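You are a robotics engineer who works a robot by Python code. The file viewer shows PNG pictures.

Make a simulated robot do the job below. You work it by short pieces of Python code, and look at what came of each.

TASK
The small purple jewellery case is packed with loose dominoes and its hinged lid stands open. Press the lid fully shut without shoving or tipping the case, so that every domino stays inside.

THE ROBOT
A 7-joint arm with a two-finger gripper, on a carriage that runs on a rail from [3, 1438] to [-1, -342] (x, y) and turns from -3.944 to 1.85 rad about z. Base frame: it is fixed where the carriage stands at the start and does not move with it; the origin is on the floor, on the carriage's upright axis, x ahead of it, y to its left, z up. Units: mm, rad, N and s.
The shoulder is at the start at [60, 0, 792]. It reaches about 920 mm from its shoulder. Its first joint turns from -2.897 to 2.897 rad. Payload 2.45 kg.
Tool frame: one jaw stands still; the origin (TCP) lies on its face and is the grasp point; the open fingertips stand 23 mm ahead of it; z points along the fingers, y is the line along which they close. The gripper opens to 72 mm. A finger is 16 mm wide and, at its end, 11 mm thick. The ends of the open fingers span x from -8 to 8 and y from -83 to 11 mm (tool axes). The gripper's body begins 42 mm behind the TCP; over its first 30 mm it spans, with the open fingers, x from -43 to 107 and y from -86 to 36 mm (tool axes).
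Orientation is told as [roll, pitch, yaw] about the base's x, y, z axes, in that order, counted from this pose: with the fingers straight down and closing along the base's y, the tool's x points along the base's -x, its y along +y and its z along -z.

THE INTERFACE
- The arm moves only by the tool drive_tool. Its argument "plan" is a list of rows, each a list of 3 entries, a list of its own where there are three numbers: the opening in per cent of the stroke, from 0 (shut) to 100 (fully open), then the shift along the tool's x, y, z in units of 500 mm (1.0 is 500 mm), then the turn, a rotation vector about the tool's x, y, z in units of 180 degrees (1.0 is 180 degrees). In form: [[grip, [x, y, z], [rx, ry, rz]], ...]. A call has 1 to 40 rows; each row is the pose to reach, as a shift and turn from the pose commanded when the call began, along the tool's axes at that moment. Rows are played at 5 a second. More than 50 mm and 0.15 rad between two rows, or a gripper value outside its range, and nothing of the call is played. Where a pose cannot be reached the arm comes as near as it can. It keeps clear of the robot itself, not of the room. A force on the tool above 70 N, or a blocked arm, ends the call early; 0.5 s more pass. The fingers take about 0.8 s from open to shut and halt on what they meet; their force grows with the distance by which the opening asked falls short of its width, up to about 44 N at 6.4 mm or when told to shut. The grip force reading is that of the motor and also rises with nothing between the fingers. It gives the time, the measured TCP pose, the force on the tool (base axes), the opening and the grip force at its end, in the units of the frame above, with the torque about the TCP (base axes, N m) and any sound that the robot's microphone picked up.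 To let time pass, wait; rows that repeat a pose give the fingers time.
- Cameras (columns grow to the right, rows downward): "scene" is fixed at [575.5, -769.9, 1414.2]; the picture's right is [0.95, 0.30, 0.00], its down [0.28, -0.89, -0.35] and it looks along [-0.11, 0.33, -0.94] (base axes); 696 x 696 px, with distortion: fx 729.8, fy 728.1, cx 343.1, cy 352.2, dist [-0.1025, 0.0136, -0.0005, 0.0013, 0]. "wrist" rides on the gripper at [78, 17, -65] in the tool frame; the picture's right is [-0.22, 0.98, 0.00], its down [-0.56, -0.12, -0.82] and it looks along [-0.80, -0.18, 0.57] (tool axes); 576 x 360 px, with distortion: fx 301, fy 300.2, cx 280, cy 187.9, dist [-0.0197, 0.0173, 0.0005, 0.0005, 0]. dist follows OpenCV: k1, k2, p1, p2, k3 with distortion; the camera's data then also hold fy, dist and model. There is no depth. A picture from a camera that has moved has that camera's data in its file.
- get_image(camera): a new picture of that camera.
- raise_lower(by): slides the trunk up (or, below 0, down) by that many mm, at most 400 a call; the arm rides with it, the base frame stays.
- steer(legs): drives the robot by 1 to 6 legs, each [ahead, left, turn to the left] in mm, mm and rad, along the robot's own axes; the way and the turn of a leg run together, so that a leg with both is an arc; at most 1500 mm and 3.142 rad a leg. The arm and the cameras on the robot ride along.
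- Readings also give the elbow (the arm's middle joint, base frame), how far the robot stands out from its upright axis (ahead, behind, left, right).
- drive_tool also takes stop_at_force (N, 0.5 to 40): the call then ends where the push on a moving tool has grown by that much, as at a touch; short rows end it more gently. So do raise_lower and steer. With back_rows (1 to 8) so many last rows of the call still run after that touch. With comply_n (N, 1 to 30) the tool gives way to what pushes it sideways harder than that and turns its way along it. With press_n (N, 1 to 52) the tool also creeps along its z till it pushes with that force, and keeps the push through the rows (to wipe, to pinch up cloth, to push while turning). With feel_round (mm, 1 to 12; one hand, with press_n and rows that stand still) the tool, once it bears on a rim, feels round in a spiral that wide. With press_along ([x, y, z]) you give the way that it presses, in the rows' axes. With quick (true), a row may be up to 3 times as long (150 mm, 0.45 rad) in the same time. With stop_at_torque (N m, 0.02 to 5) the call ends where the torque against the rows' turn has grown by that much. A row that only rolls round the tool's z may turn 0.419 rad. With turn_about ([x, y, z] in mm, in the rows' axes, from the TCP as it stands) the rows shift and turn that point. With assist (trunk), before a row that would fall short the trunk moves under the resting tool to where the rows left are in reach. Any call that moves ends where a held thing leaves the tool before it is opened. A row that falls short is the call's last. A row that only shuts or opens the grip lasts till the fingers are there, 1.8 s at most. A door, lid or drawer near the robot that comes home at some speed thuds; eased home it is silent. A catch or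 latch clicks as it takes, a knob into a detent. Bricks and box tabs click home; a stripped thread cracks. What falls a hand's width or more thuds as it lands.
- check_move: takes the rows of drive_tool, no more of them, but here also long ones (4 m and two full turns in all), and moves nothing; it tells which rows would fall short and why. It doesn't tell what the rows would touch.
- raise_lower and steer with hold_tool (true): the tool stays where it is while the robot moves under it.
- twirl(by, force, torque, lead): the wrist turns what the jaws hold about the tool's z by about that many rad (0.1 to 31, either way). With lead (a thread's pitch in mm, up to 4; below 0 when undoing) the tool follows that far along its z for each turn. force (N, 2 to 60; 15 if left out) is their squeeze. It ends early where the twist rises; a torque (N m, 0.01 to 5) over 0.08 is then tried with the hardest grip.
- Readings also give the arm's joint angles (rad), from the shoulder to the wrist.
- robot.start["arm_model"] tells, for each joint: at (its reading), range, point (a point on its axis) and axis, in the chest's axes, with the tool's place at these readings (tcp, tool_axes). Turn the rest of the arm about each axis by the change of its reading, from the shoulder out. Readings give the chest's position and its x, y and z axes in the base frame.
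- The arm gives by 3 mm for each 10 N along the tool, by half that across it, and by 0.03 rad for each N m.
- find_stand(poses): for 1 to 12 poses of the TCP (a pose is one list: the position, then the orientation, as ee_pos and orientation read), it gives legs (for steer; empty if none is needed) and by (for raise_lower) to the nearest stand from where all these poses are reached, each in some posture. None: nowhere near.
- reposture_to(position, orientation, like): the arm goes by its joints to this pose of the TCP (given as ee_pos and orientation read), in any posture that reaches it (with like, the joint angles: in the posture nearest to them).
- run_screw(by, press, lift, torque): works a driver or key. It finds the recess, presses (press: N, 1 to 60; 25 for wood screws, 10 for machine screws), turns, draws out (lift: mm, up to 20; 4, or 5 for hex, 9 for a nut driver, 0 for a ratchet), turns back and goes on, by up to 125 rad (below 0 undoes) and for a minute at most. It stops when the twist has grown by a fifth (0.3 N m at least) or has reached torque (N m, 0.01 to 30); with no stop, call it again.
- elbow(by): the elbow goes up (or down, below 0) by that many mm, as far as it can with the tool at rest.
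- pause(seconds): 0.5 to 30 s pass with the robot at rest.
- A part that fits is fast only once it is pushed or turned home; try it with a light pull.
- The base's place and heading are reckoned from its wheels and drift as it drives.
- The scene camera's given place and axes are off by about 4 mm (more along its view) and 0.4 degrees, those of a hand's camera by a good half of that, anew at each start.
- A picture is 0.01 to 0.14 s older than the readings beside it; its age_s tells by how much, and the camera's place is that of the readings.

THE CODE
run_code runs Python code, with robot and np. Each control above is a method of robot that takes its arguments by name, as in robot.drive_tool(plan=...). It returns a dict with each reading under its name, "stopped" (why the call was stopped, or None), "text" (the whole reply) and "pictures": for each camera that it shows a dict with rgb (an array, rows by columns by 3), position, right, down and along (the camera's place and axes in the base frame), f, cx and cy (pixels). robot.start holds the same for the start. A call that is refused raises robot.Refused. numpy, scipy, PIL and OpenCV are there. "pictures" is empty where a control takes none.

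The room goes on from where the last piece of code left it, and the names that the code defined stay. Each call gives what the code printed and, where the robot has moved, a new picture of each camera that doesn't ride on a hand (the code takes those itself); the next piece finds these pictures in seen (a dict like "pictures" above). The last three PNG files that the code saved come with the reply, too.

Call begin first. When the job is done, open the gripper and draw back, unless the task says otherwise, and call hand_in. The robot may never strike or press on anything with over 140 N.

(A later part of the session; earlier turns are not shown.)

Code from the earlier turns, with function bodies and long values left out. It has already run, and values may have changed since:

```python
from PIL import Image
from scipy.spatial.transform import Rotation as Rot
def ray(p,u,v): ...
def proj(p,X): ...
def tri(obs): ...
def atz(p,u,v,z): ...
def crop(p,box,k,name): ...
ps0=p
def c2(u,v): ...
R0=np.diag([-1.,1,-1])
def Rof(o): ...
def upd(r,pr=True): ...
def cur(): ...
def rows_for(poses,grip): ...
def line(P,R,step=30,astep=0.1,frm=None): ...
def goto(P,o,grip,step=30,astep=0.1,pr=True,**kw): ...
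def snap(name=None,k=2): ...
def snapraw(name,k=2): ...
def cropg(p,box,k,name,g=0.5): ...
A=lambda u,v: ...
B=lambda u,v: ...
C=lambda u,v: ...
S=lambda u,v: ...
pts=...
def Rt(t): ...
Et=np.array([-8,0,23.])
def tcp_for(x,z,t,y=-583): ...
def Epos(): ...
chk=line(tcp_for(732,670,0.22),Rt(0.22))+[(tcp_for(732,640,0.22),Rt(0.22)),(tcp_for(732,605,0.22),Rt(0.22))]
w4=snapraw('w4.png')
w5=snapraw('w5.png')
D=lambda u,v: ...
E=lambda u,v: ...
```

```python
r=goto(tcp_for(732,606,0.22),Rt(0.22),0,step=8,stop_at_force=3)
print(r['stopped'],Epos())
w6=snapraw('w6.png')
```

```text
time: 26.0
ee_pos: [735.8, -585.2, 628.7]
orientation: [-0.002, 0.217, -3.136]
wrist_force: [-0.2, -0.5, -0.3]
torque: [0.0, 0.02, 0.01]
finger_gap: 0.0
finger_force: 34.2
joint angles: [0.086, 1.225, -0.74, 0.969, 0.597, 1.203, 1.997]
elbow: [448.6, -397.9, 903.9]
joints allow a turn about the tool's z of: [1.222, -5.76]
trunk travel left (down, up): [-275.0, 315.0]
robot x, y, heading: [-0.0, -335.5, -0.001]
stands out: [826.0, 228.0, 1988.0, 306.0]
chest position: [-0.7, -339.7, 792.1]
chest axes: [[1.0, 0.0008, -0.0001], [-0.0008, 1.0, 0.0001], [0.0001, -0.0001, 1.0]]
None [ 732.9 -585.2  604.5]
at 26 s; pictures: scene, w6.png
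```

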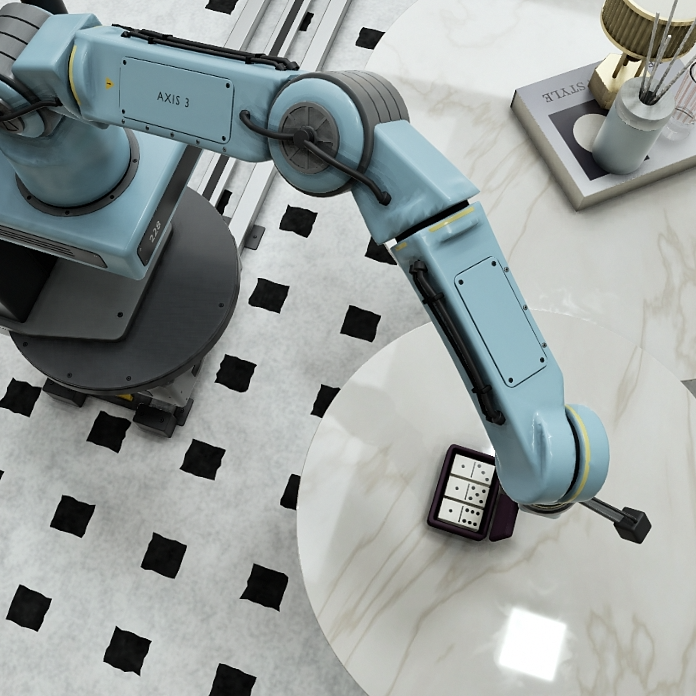

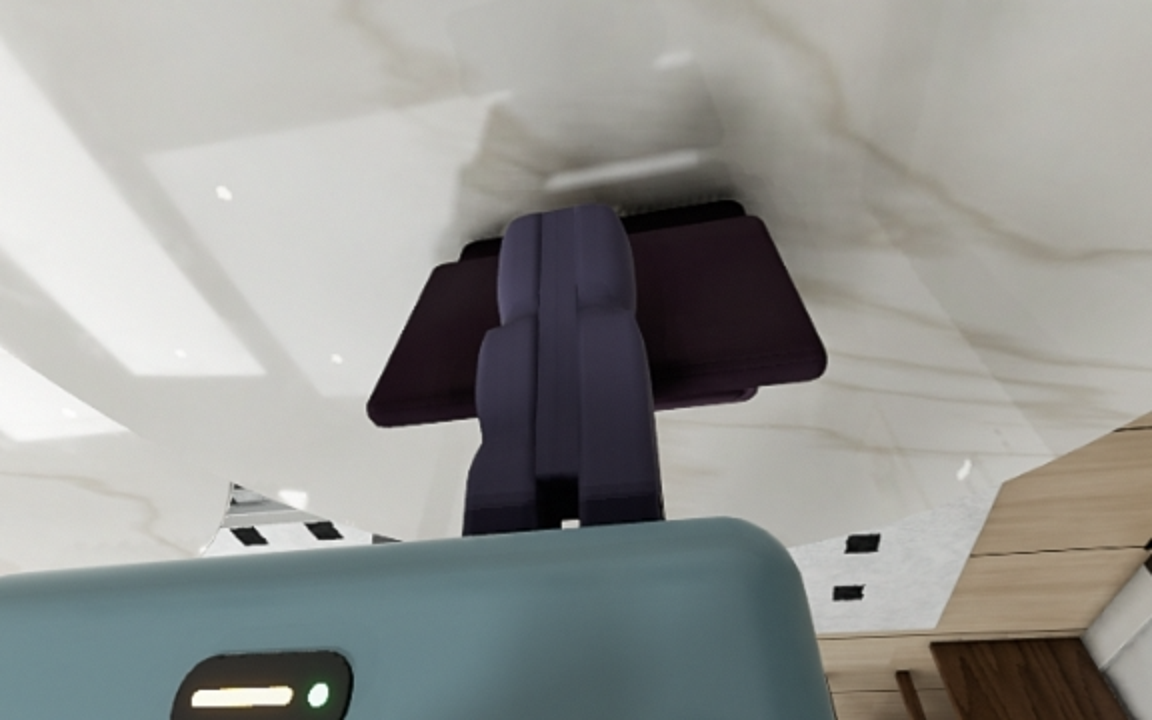

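```python
r=goto(tcp_for(706,609,0.22),Rt(0.22),0,step=2,stop_at_force=3)
print(r['stopped'],Epos())
w7=snapraw('w7.png')
def scene_cmp(name='sc.png'):
    p=robot.get_image(camera='scene')['pictures']['scene']
    a=np.hstack([ps0['rgb'][430:560,410:550],p['rgb'][430:560,410:550]])
    a=(255*(a/255.)**0.6).astype(np.uint8)
    Image.fromarray(a).resize((280*5,130*5),Image.BICUBIC).save(name);return p
sc=scene_cmp()
```

```text
time: 29.2
ee_pos: [708.6, -580.7, 635.9]
orientation: [-0.001, 0.221, 3.141]
wrist_force: [1.0, -0.9, 0.7]
torque: [0.01, -0.01, -0.02]
finger_gap: 0.0
finger_force: 34.8
joint angles: [0.049, 1.145, -0.728, 1.15, 0.637, 1.119, 1.943]
elbow: [444.2, -381.6, 935.2]
joints allow a turn about the tool's z of: [1.222, -5.934]
trunk travel left (down, up): [-275.0, 315.0]
robot x, y, heading: [-0.0, -335.5, -0.001]
stands out: [799.0, 228.0, 1988.0, 299.0]
chest position: [-0.8, -339.5, 792.1]
chest axes: [[1.0, 0.0008, 0.0], [-0.0008, 1.0, -0.0001], [0.0, 0.0001, 1.0]]
None [ 705.8 -580.7  611.7]
at 29 s; pictures: scene, w7.png, sc.png
```

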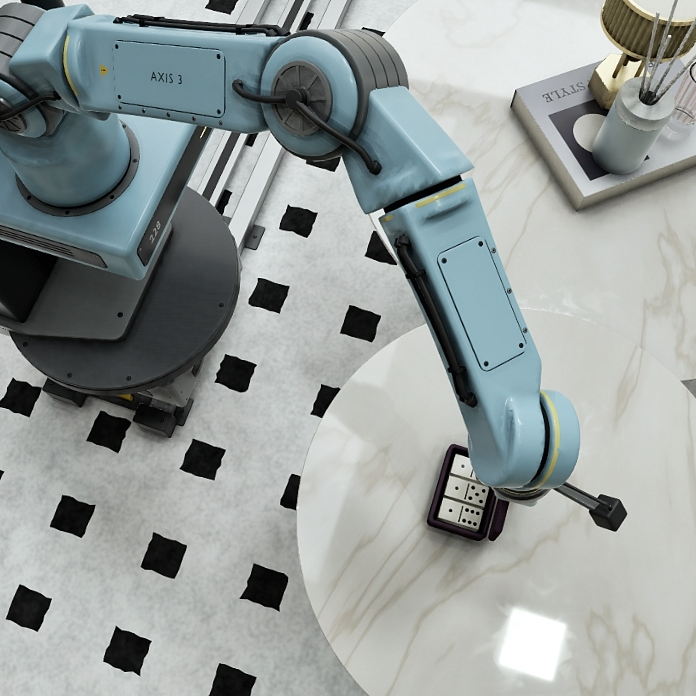

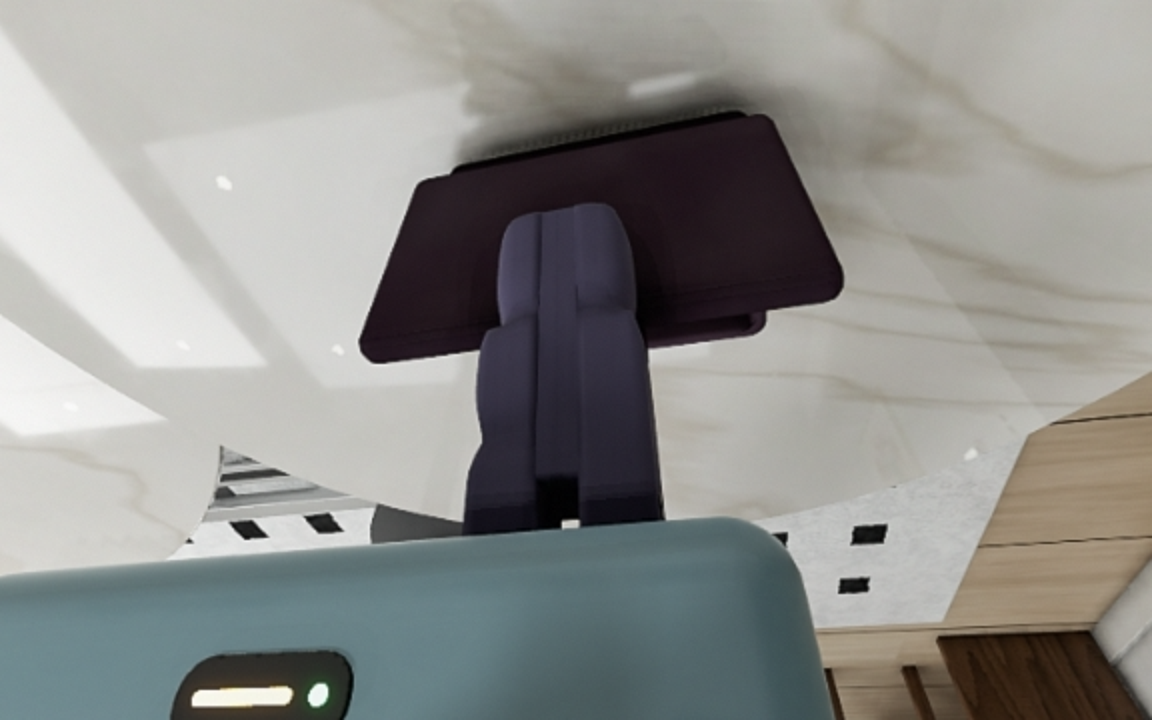

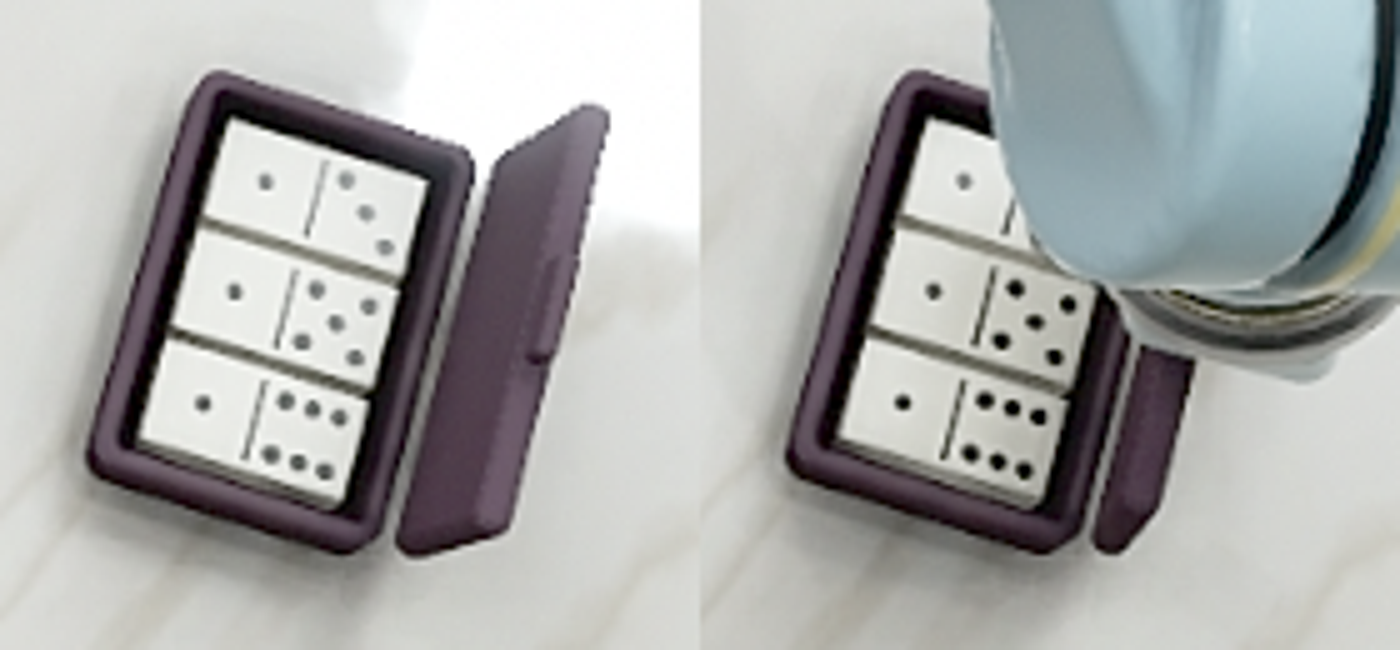

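```python
def arcE(phi,s_=58,off=9):
    a=np.radians(phi);return 700-s_*np.cos(a)+off*np.sin(a),551+s_*np.sin(a)+off*np.cos(a)
poses=[(tcp_for(*arcE(f),0.22,y=-582),Rt(0.22)) for f in np.arange(85,44,-2.)]
r=upd(robot.drive_tool(plan=rows_for(poses,0),stop_at_force=3))
print(r['stopped'],Epos(),arcE(45))
w8=snapraw('w8.png');sc=scene_cmp()
```

```text
time: 33.8
ee_pos: [668.2, -583.3, 620.9]
orientation: [0.001, 0.221, 3.141]
wrist_force: [-0.1, -0.6, 0.3]
torque: [0.01, 0.04, 0.0]
finger_gap: 0.0
finger_force: 34.2
joint angles: [0.042, 1.082, -0.693, 1.353, 0.716, 0.99, 1.845]
elbow: [428.2, -381.0, 958.2]
joints allow a turn about the tool's z of: [1.396, -6.109]
trunk travel left (down, up): [-275.0, 315.0]
robot x, y, heading: [-0.0, -335.5, -0.001]
stands out: [759.0, 228.0, 1988.0, 303.0]
chest position: [-0.7, -339.6, 792.1]
chest axes: [[1.0, 0.0008, -0.0001], [-0.0008, 1.0, 0.0001], [0.0001, -0.0001, 1.0]]
None [ 665.4 -583.3  596.7] (np.float64(665.3517677218592), np.float64(598.3761543394987))
at 34 s; pictures: scene, w8.png, sc.png
```

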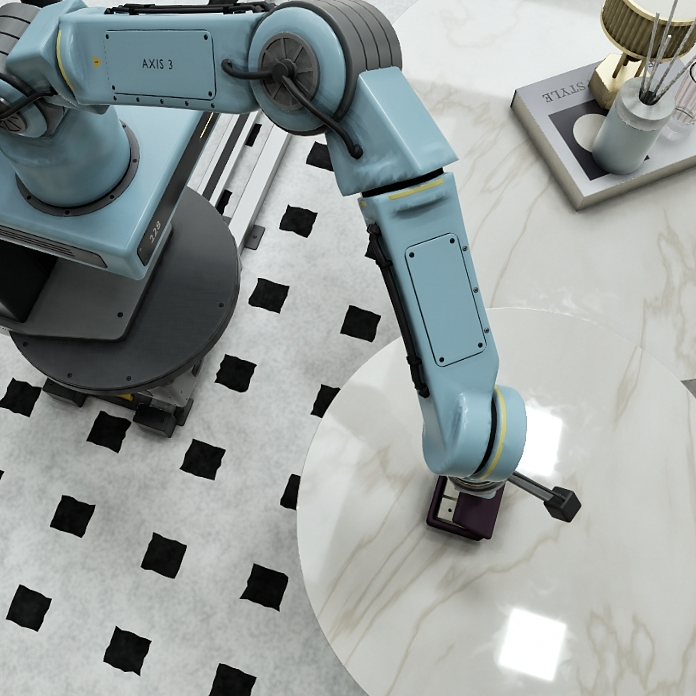

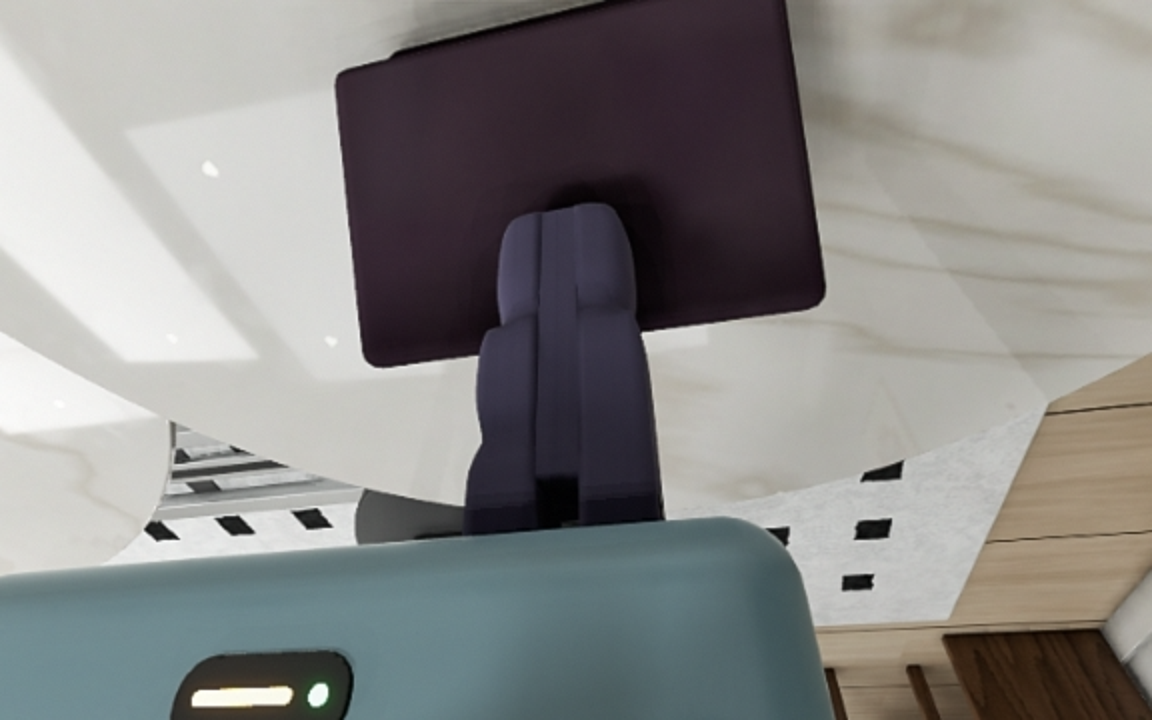

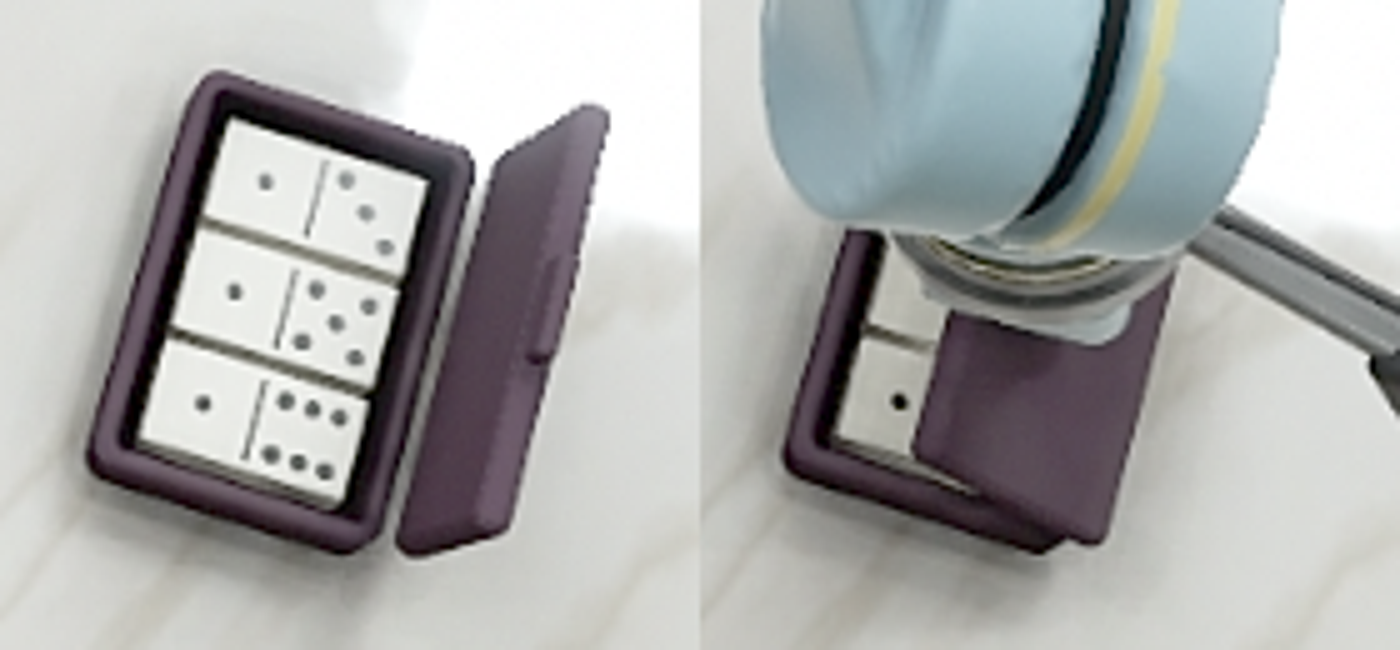

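```python
fs=np.arange(42,9,-2.)
poses=[(tcp_for(*arcE(f,s_=57-3*i/(len(fs)-1)),0.22,y=-583),Rt(0.22)) for i,f in enumerate(fs)]
r=upd(robot.drive_tool(plan=rows_for(poses,0),stop_at_force=3))
print(r['stopped'],Epos(),arcE(10,54))
w9=snapraw('w9.png');sc=scene_cmp()
```

```text
time: 37.5
ee_pos: [651.3, -583.1, 592.9]
orientation: [0.001, 0.22, 3.141]
wrist_force: [-0.5, -0.3, -0.3]
torque: [0.03, -0.01, -0.01]
finger_gap: 0.0
finger_force: 34.7
joint angles: [0.051, 1.089, -0.656, 1.429, 0.787, 0.902, 1.791]
elbow: [429.3, -382.7, 951.7]
joints allow a turn about the tool's z of: [1.571, -6.109]
trunk travel left (down, up): [-275.0, 315.0]
robot x, y, heading: [-0.0, -335.5, -0.001]
stands out: [741.0, 228.0, 1988.0, 304.0]
chest position: [-0.7, -339.6, 792.1]
chest axes: [[1.0, 0.0008, 0.0], [-0.0008, 1.0, 0.0], [0.0, 0.0, 1.0]]
None [ 648.5 -583.1  568.7] (np.float64(648.3832149363432), np.float64(569.2402713711241))
at 38 s; pictures: scene, w9.png, sc.png
```

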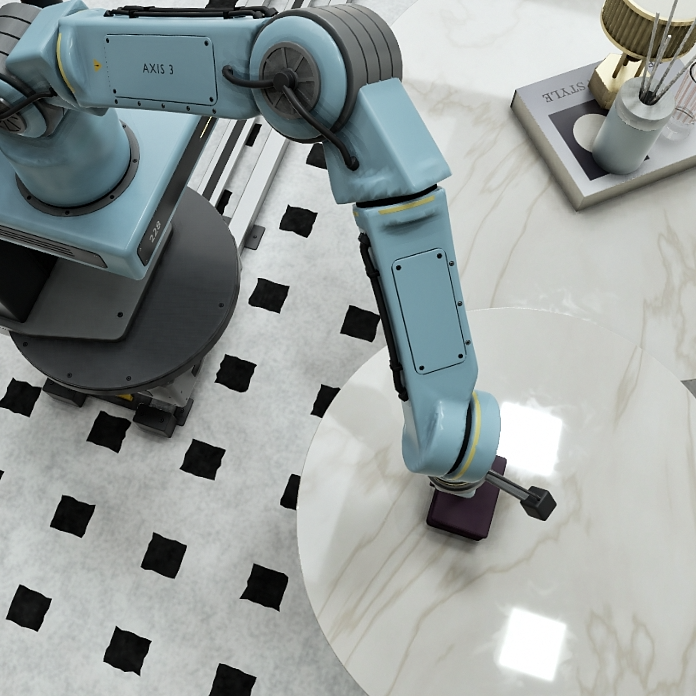

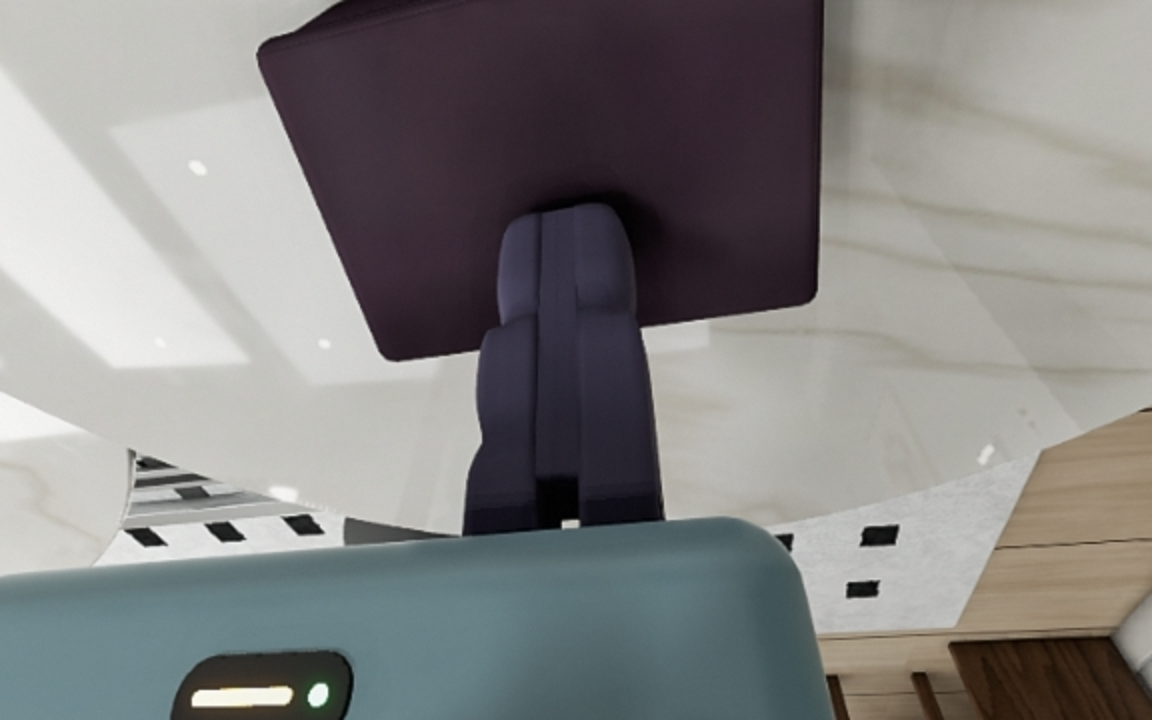

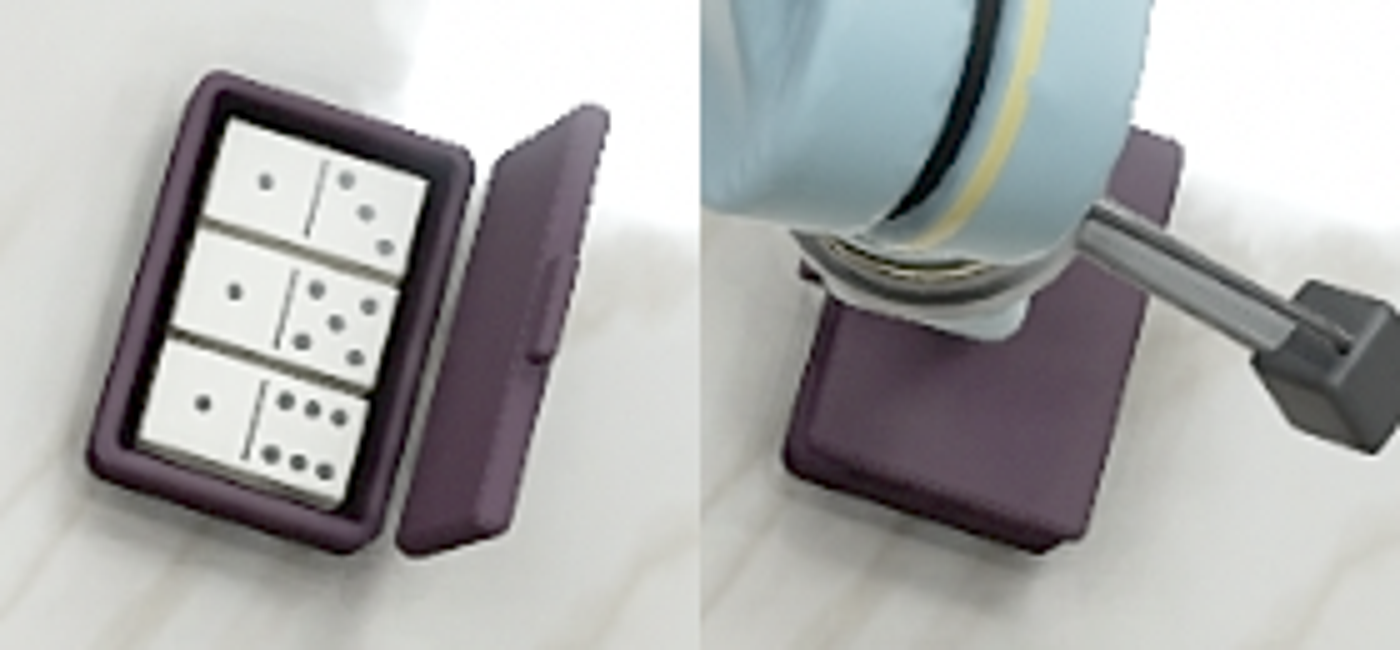

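```python
p0,Rc=cur()
poses=[(p0+np.array([-min(i,8)*0.15,0,-i*1.0]),Rc) for i in range(1,17)]
r=upd(robot.drive_tool(plan=rows_for(poses,0),stop_at_force=4))
print(r['stopped'],Epos())
r=upd(robot.pause(seconds=0.6))
w10=snapraw('w10.png');sc=scene_cmp()
```

```text
time: 40.3
ee_pos: [649.0, -581.6, 584.0]
orientation: [0.001, 0.221, 3.141]
wrist_force: [0.0, 0.4, -0.2]
torque: [-0.01, 0.02, -0.02]
finger_gap: 0.0
finger_force: 37.6
joint angles: [0.054, 1.098, -0.646, 1.436, 0.806, 0.883, 1.782]
elbow: [431.9, -380.5, 951.1]
joints allow a turn about the tool's z of: [1.571, -6.109]
trunk travel left (down, up): [-275.0, 315.0]
robot x, y, heading: [-0.0, -335.5, -0.001]
stands out: [740.0, 228.0, 1988.0, 303.0]
chest position: [-0.7, -339.6, 792.1]
chest axes: [[1.0, 0.0008, 0.0], [-0.0008, 1.0, 0.0], [0.0, 0.0, 1.0]]
heard: thud
stopped in row 11: the force on the tool changed by as much as was asked; the commanded pose now lies on the row's line, as far along as the tool got
stopped in row 11: the force on the tool changed by as much as was asked; the commanded pose now lies on the row's line, as far along as the tool got [ 646.2 -581.6  559.8]
time: 40.9
ee_pos: [649.0, -581.6, 584.0]
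orientation: [0.001, 0.22, 3.141]
wrist_force: [0.4, 0.9, 0.7]
mean force: [0.13, -0.14, -0.01]
torque: [-0.06, -0.03, -0.02]
finger_gap: 0.0
finger_force: 37.4
joint angles: [0.054, 1.098, -0.646, 1.436, 0.806, 0.883, 1.782]
elbow: [431.9, -380.5, 951.1]
trunk travel left (down, up): [-275.0, 315.0]
robot x, y, heading: [-0.0, -335.5, -0.001]
stands out: [740.0, 228.0, 1988.0, 303.0]
chest position: [-0.7, -339.6, 792.1]
chest axes: [[1.0, 0.0008, 0.0], [-0.0008, 1.0, 0.0], [0.0, 0.0, 1.0]]
at 41 s; pictures: scene, w10.png, sc.png
```

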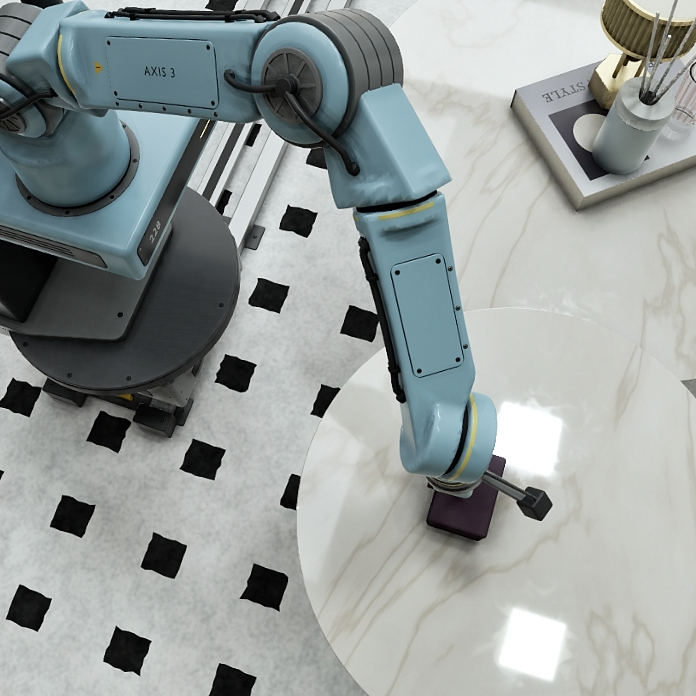

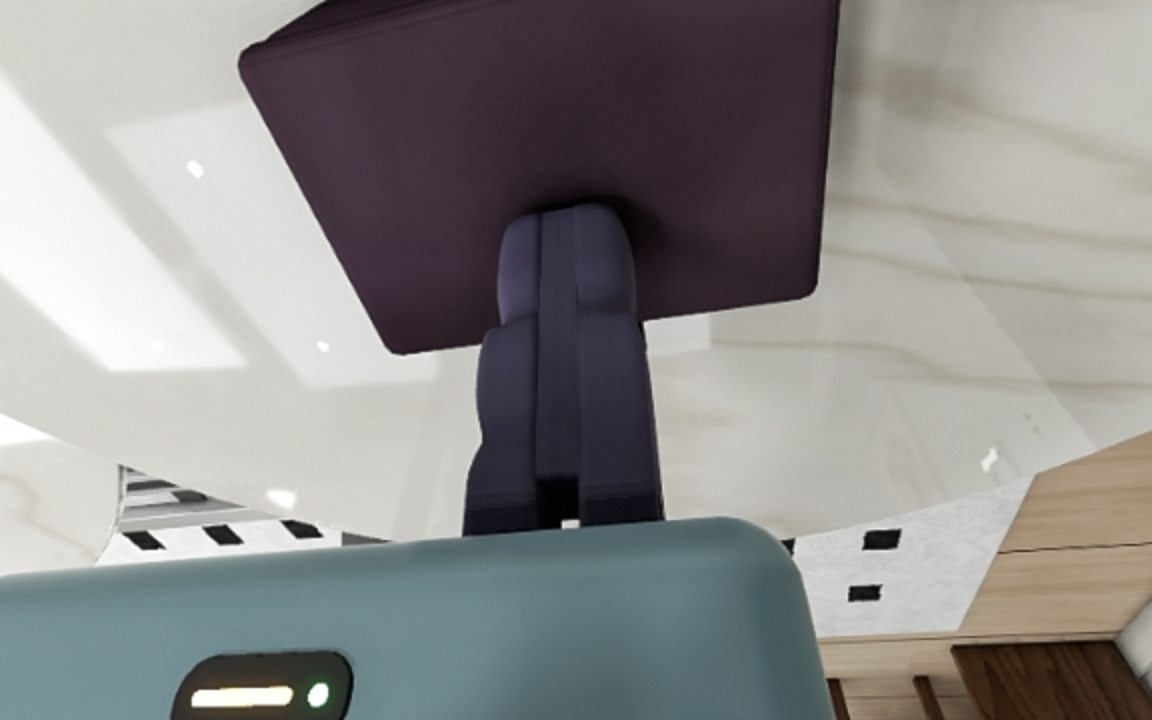

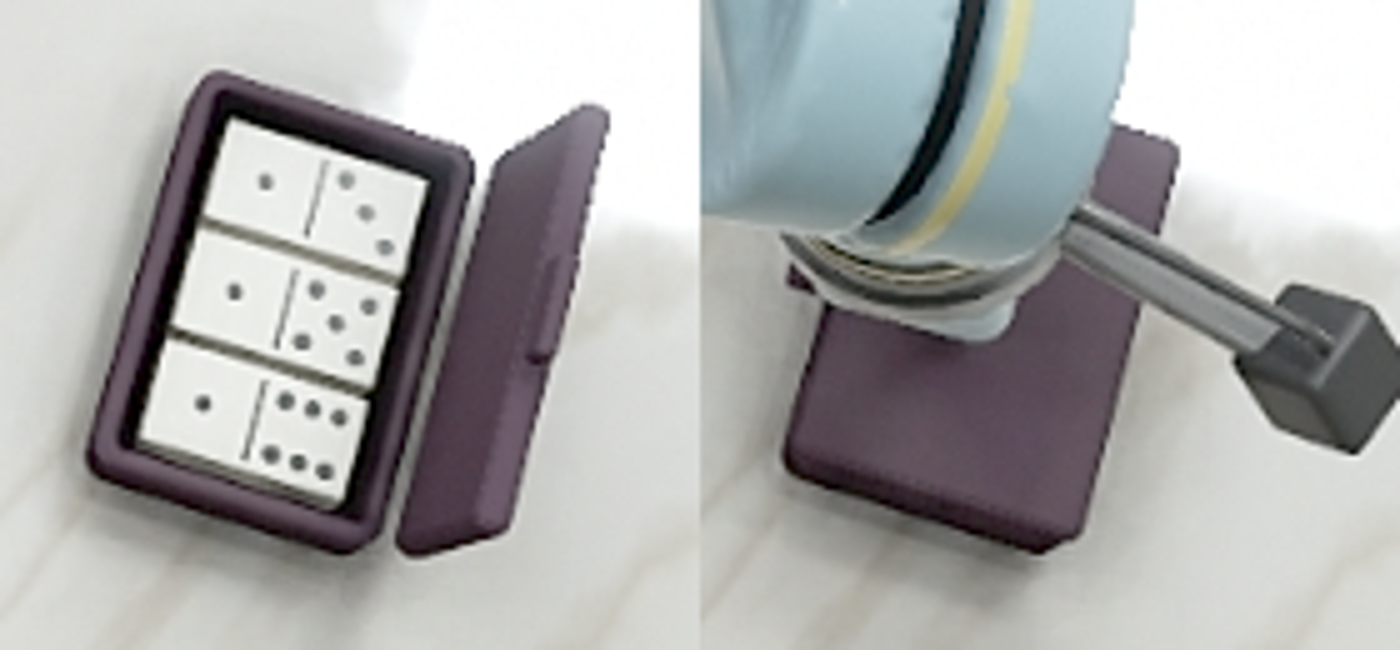

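```python
p0,Rc=cur()
poses=[(p0+np.array([0,0,-i*0.5]),Rc) for i in range(1,13)]
r=upd(robot.drive_tool(plan=rows_for(poses,0),stop_at_force=10))
print(Epos())
r=upd(robot.pause(seconds=0.6))
```

```text
time: 43.6
ee_pos: [649.4, -581.4, 584.0]
orientation: [0.001, 0.22, 3.141]
wrist_force: [-0.4, -0.1, 0.0]
torque: [0.01, -0.02, -0.01]
finger_gap: 0.0
finger_force: 37.1
joint angles: [0.054, 1.1, -0.646, 1.435, 0.805, 0.885, 1.784]
elbow: [432.9, -383.2, 946.7]
joints allow a turn about the tool's z of: [1.571, -6.109]
trunk travel left (down, up): [-275.0, 315.0]
robot x, y, heading: [-0.0, -335.5, -0.001]
stands out: [740.0, 228.0, 1988.0, 303.0]
chest position: [-0.8, -339.6, 792.0]
chest axes: [[1.0, 0.0008, 0.0], [-0.0008, 1.0, 0.0], [0.0, 0.0, 1.0]]
stopped in row 11: the force on the tool changed by as much as was asked; the commanded pose now lies on the row's line, as far along as the tool got
[ 646.6 -581.4  559.8]
time: 44.2
ee_pos: [648.8, -581.5, 583.9]
orientation: [0.001, 0.221, 3.141]
wrist_force: [1.6, 0.5, 1.9]
mean force: [0.68, 0.54, 1.75]
torque: [0.02, -0.02, -0.01]
finger_gap: 0.0
finger_force: 38.3
joint angles: [0.054, 1.098, -0.644, 1.44, 0.808, 0.881, 1.78]
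elbow: [432.9, -380.8, 950.3]
trunk travel left (down, up): [-275.0, 315.0]
robot x, y, heading: [-0.0, -335.5, -0.001]
stands out: [739.0, 228.0, 1988.0, 303.0]
chest position: [-0.8, -339.6, 792.1]
chest axes: [[1.0, 0.0008, 0.0001], [-0.0008, 1.0, -0.0001], [-0.0001, 0.0001, 1.0]]
at 44 s; pictures: scene
```

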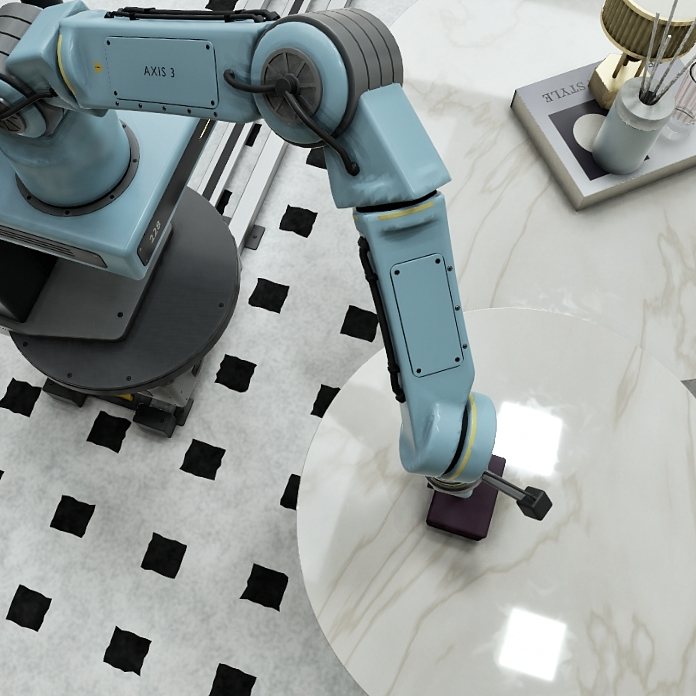

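```python
p0,Rc=cur()
r=goto(p0+[0,0,15],Rc,0,step=4,pr=False)
r=goto(p0+[0,0,90],Rc,0,step=20,pr=False)
r=goto([630,-455,670],[0,0,-1.9],100,pr=False)
r=goto([620,-460,575],[0,0,-1.75],100,step=15,stop_at_force=5)
w11=snapraw('w11.png');sc=scene_cmp()
```

```text
time: 53.9
ee_pos: [619.1, -460.3, 573.6]
orientation: [-0.004, 0.002, -1.746]
wrist_force: [0.5, 0.6, -0.6]
torque: [-0.03, 0.03, -0.01]
finger_gap: 72.1
finger_force: 0.0
joint angles: [-0.019, 0.99, -0.375, 1.566, 0.302, 0.798, 0.937]
elbow: [419.4, -347.2, 986.5]
joints allow a turn about the tool's z of: [3.491, -4.887]
trunk travel left (down, up): [-275.0, 315.0]
robot x, y, heading: [-0.0, -335.5, -0.001]
stands out: [685.0, 228.0, 1988.0, 218.0]
chest position: [-0.7, -339.6, 792.1]
chest axes: [[1.0, 0.0008, -0.0001], [-0.0008, 1.0, 0.0], [0.0001, 0.0, 1.0]]
at 54 s; pictures: scene, w11.png, sc.png
```

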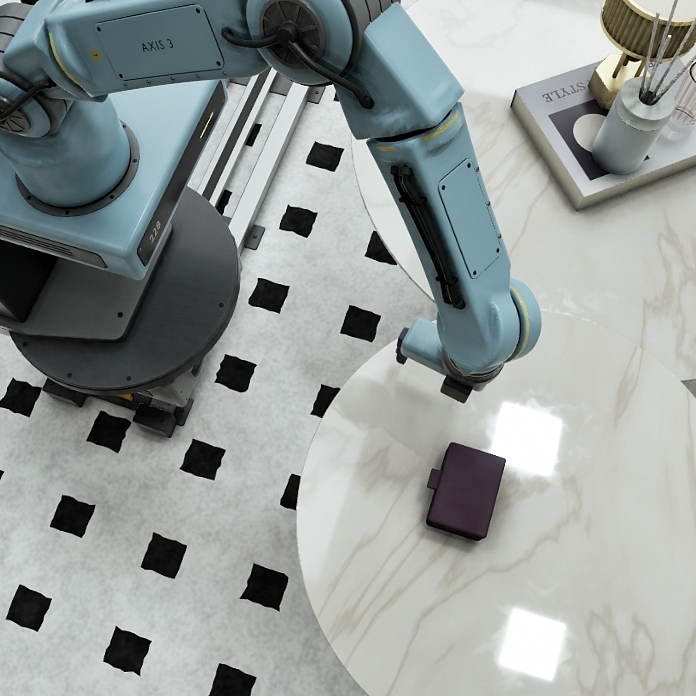

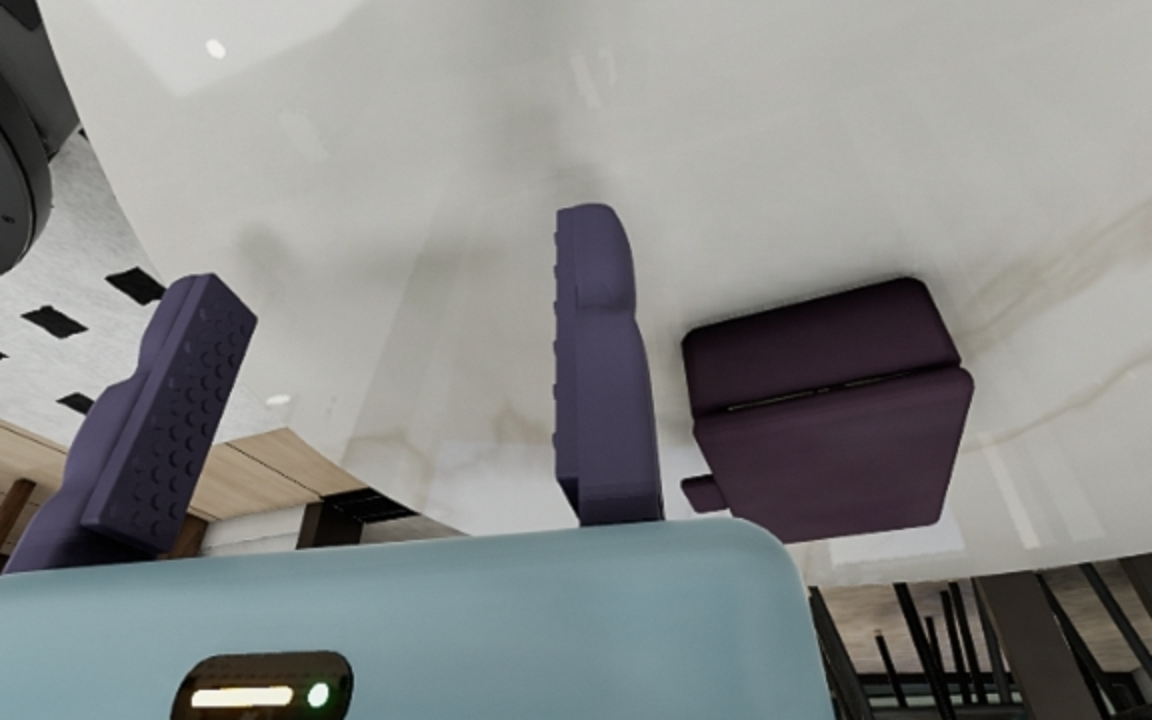

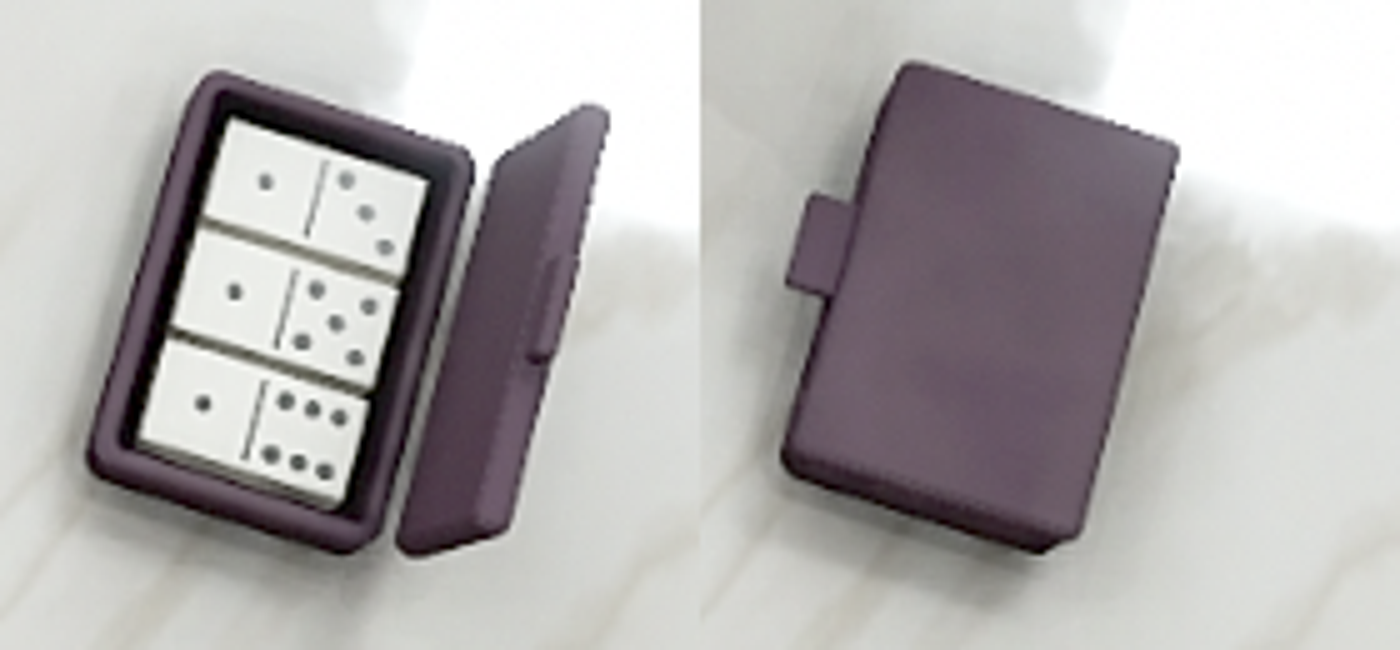

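```python
cropg(w11,(330,130,495,280),7,'c.png',g=0.45)
```

```text
at 54 s; pictures: c.png
```

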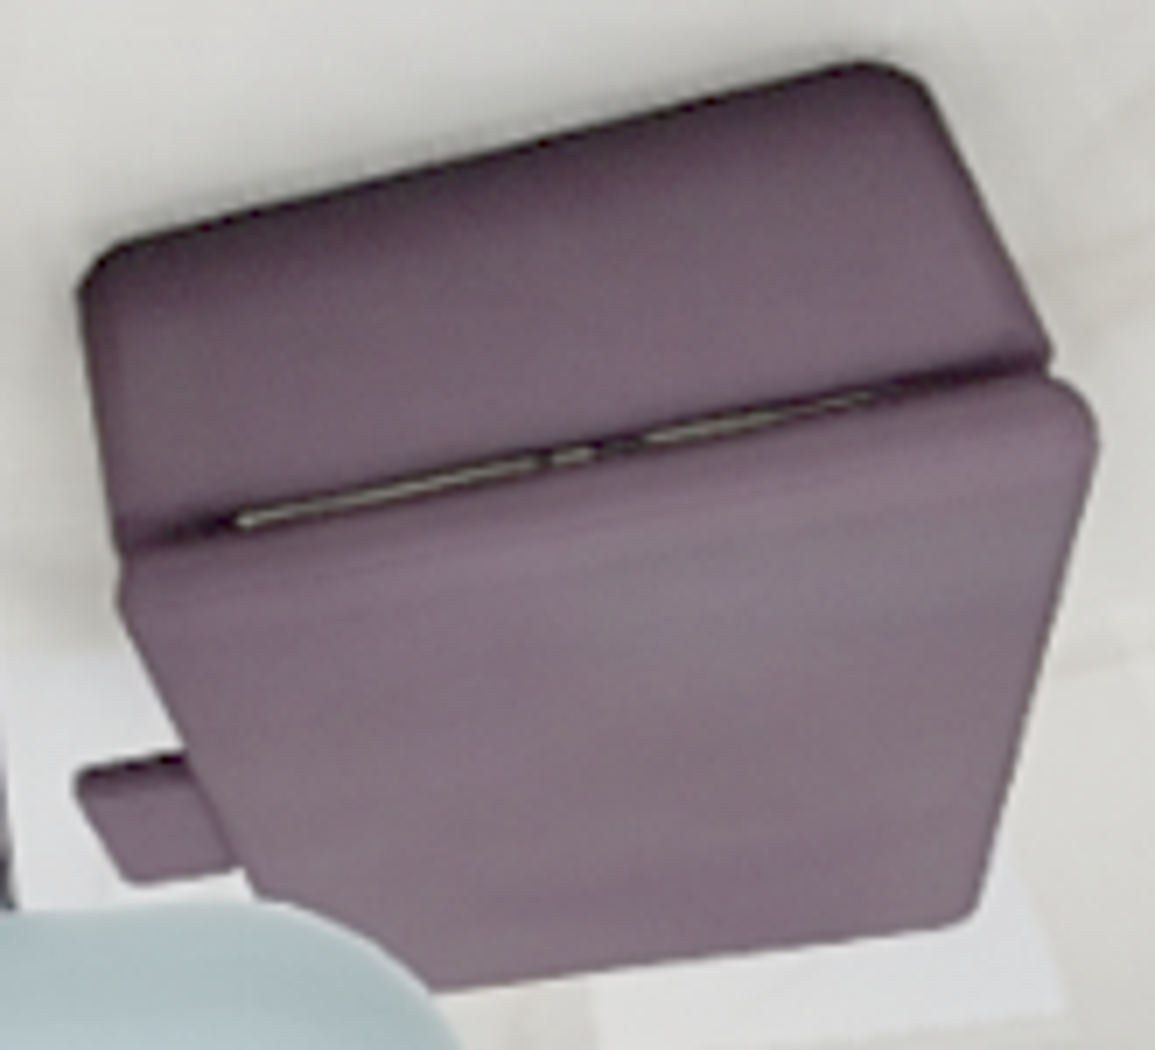

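```python
def aty(p,u,v,y):
    o,d=ray(p,u,v);return o+d*(y-o[1])/d[1]
g=w11['rgb'].astype(float).mean(2)
def edge(u,v0,rng=4):
    vs=np.arange(int(v0)-rng,int(v0)+rng+1);c=g[vs,u];d=np.abs(np.diff(c));d=np.where(d>0.25*d.max(),d,0)
    return ((vs[:-1]+.5)*d).sum()/d.sum()
def slope(P):
    P=np.array(P);k=np.polyfit(P[:,0],P[:,2],1);return np.degrees(np.arctan(k[0])),P[0],P[-1]
F=lambda u,v:(330+u/7-.5,130+v/7-.5)
def seg(a,b,y):
    a=F(*a);b=F(*b);return [aty(w11,u,edge(u,a[1]+(b[1]-a[1])*(u-a[0])/(b[0]-a[0])),y) for u in range(int(a[0]),int(b[0]))]
print('lid far edge',slope(seg((470,988),(930,928),-631)))
print('base near edge',slope(seg((160,233),(810,72),-535)))
# seam centre & brightness
for u in range(352,476,8):
    v0=F(0,520)[1]+(u-F(240,0)[0])*(398-520)/(870-240);vs=np.arange(int(v0)-4,int(v0)+5)
    print(u,w11['rgb'][vs,u,1], aty(w11,u,v0,-535))
```

```text
lid far edge (np.float64(-0.010300075343697035), array([ 645.5, -631. ,  557.7]), array([ 691. , -631. ,  557.6]))
base near edge (np.float64(0.010627538797175467), array([ 636.3, -535. ,  518.4]), array([ 688.3, -535. ,  519.1]))
352 [19 16 11  8  6  5  9 16 19] [ 632.  -535.   549.8]
360 [22 16 12  4  1  1  3 11 16] [ 636.5 -535.   549.8]
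368 [25 22 20  9  7 43 12  5 14] [ 640.9 -535.   549.8]
376 [26 23 17  6 19 22  6 10 22] [ 645.2 -535.   549.9]
384 [27 26 18  9 11 46 17  8 18] [ 649.5 -535.   549.9]
392 [25 21 13  5 37 28  7 14 22] [ 653.7 -535.   549.9]
400 [29 28 16  7 19 32  9 10 20] [ 657.8 -535.   550. ]
408 [27 23 13  1  8  6 10 19 25] [ 661.9 -535.   550. ]
416 [29 25 19  5  3  8  8 15 24] [ 665.9 -535.   550. ]
424 [24 20  9 14 42  8  8 18 25] [ 669.8 -535.   550.1]
432 [29 23 10  3 29 22  6 15 24] [ 673.7 -535.   550.1]
440 [26 19  4  5 25  9 14 21 28] [ 677.5 -535.   550.1]
448 [28 24 12  3 20  4 13 20 26] [ 681.3 -535.   550.2]
456 [27 24 15  6  5  4  9 14 22] [ 685.  -535.   550.2]
464 [25 19  8  2  2  5 12 19 27] [ 688.6 -535.   550.2]
472 [24 19 11  4  3  2 11 16 22] [ 692.2 -535.   550.3]
at 54 s; pictures: none, as the robot has not moved
```

```python
r=goto([610,-455,700],[0,0,-1.75],100,pr=False)
r=goto([480,-440,800],[0,0,-1.2],100,pr=False)
r=upd(robot.pause(seconds=2))
sc=scene_cmp()
```

```text
time: 59.0
ee_pos: [478.8, -437.6, 799.6]
orientation: [0.005, -0.001, -1.203]
wrist_force: [-0.2, -0.9, 0.5]
mean force: [-0.21, 0.17, -0.03]
torque: [-0.01, -0.01, 0.0]
finger_gap: 72.1
finger_force: 0.2
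joint angles: [-0.098, 0.337, -0.412, 1.979, -0.087, 0.997, 0.527]
elbow: [226.8, -339.4, 1166.2]
trunk travel left (down, up): [-275.0, 315.0]
robot x, y, heading: [-0.0, -335.5, -0.001]
stands out: [542.0, 228.0, 1988.0, 218.0]
chest position: [-0.7, -339.6, 792.1]
chest axes: [[1.0, 0.0008, 0.0], [-0.0008, 1.0, 0.0], [0.0, 0.0, 1.0]]
at 59 s; pictures: scene, sc.png
```

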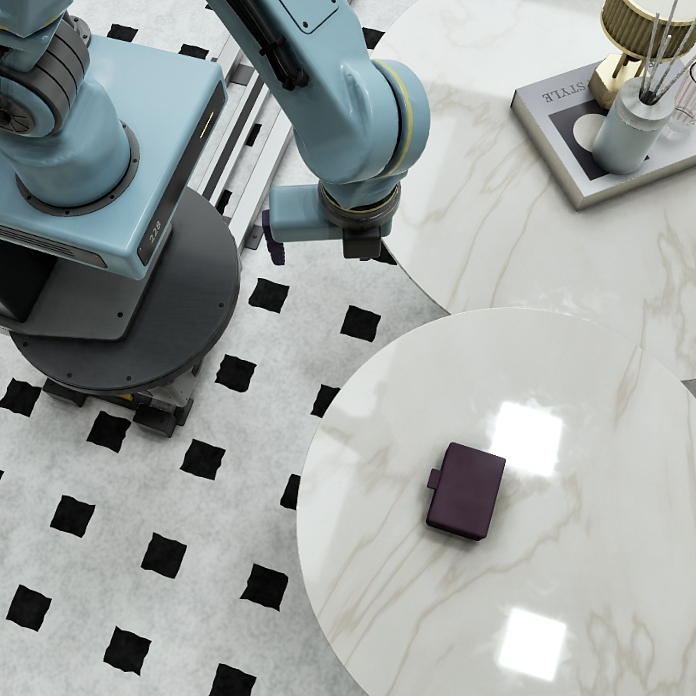

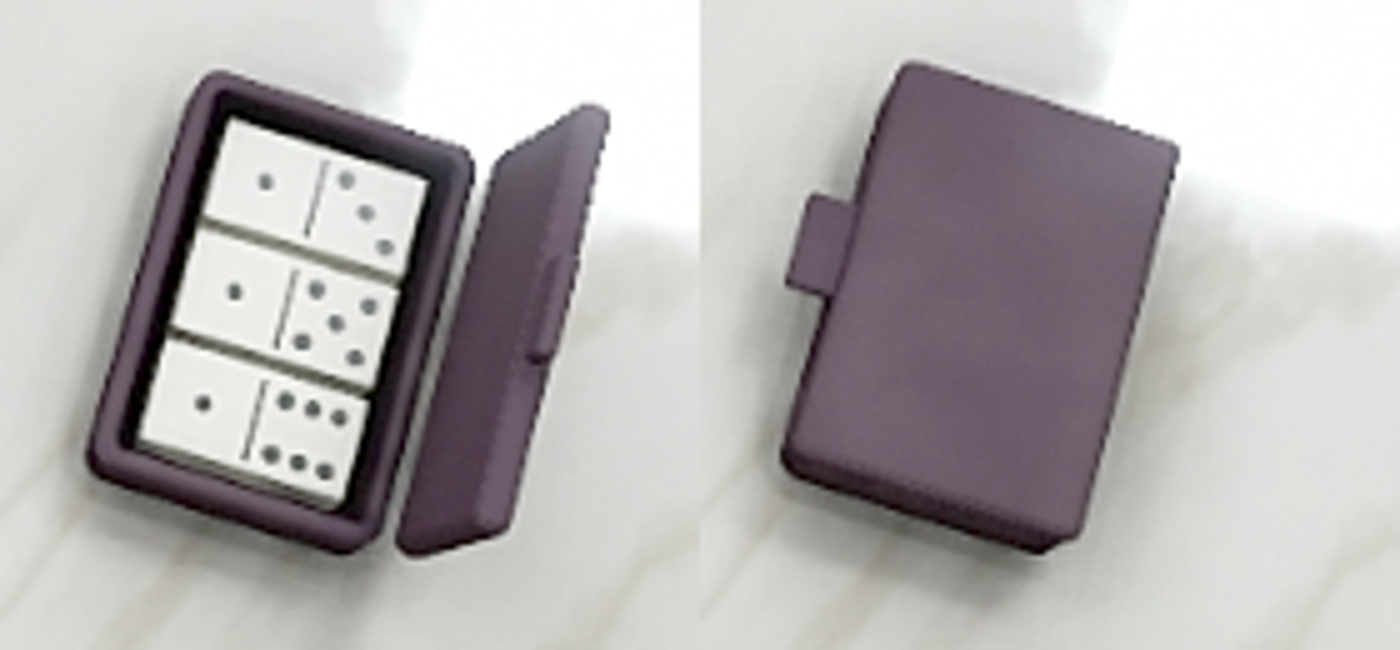

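Request:
hand_in()

```text
Handed in.
```

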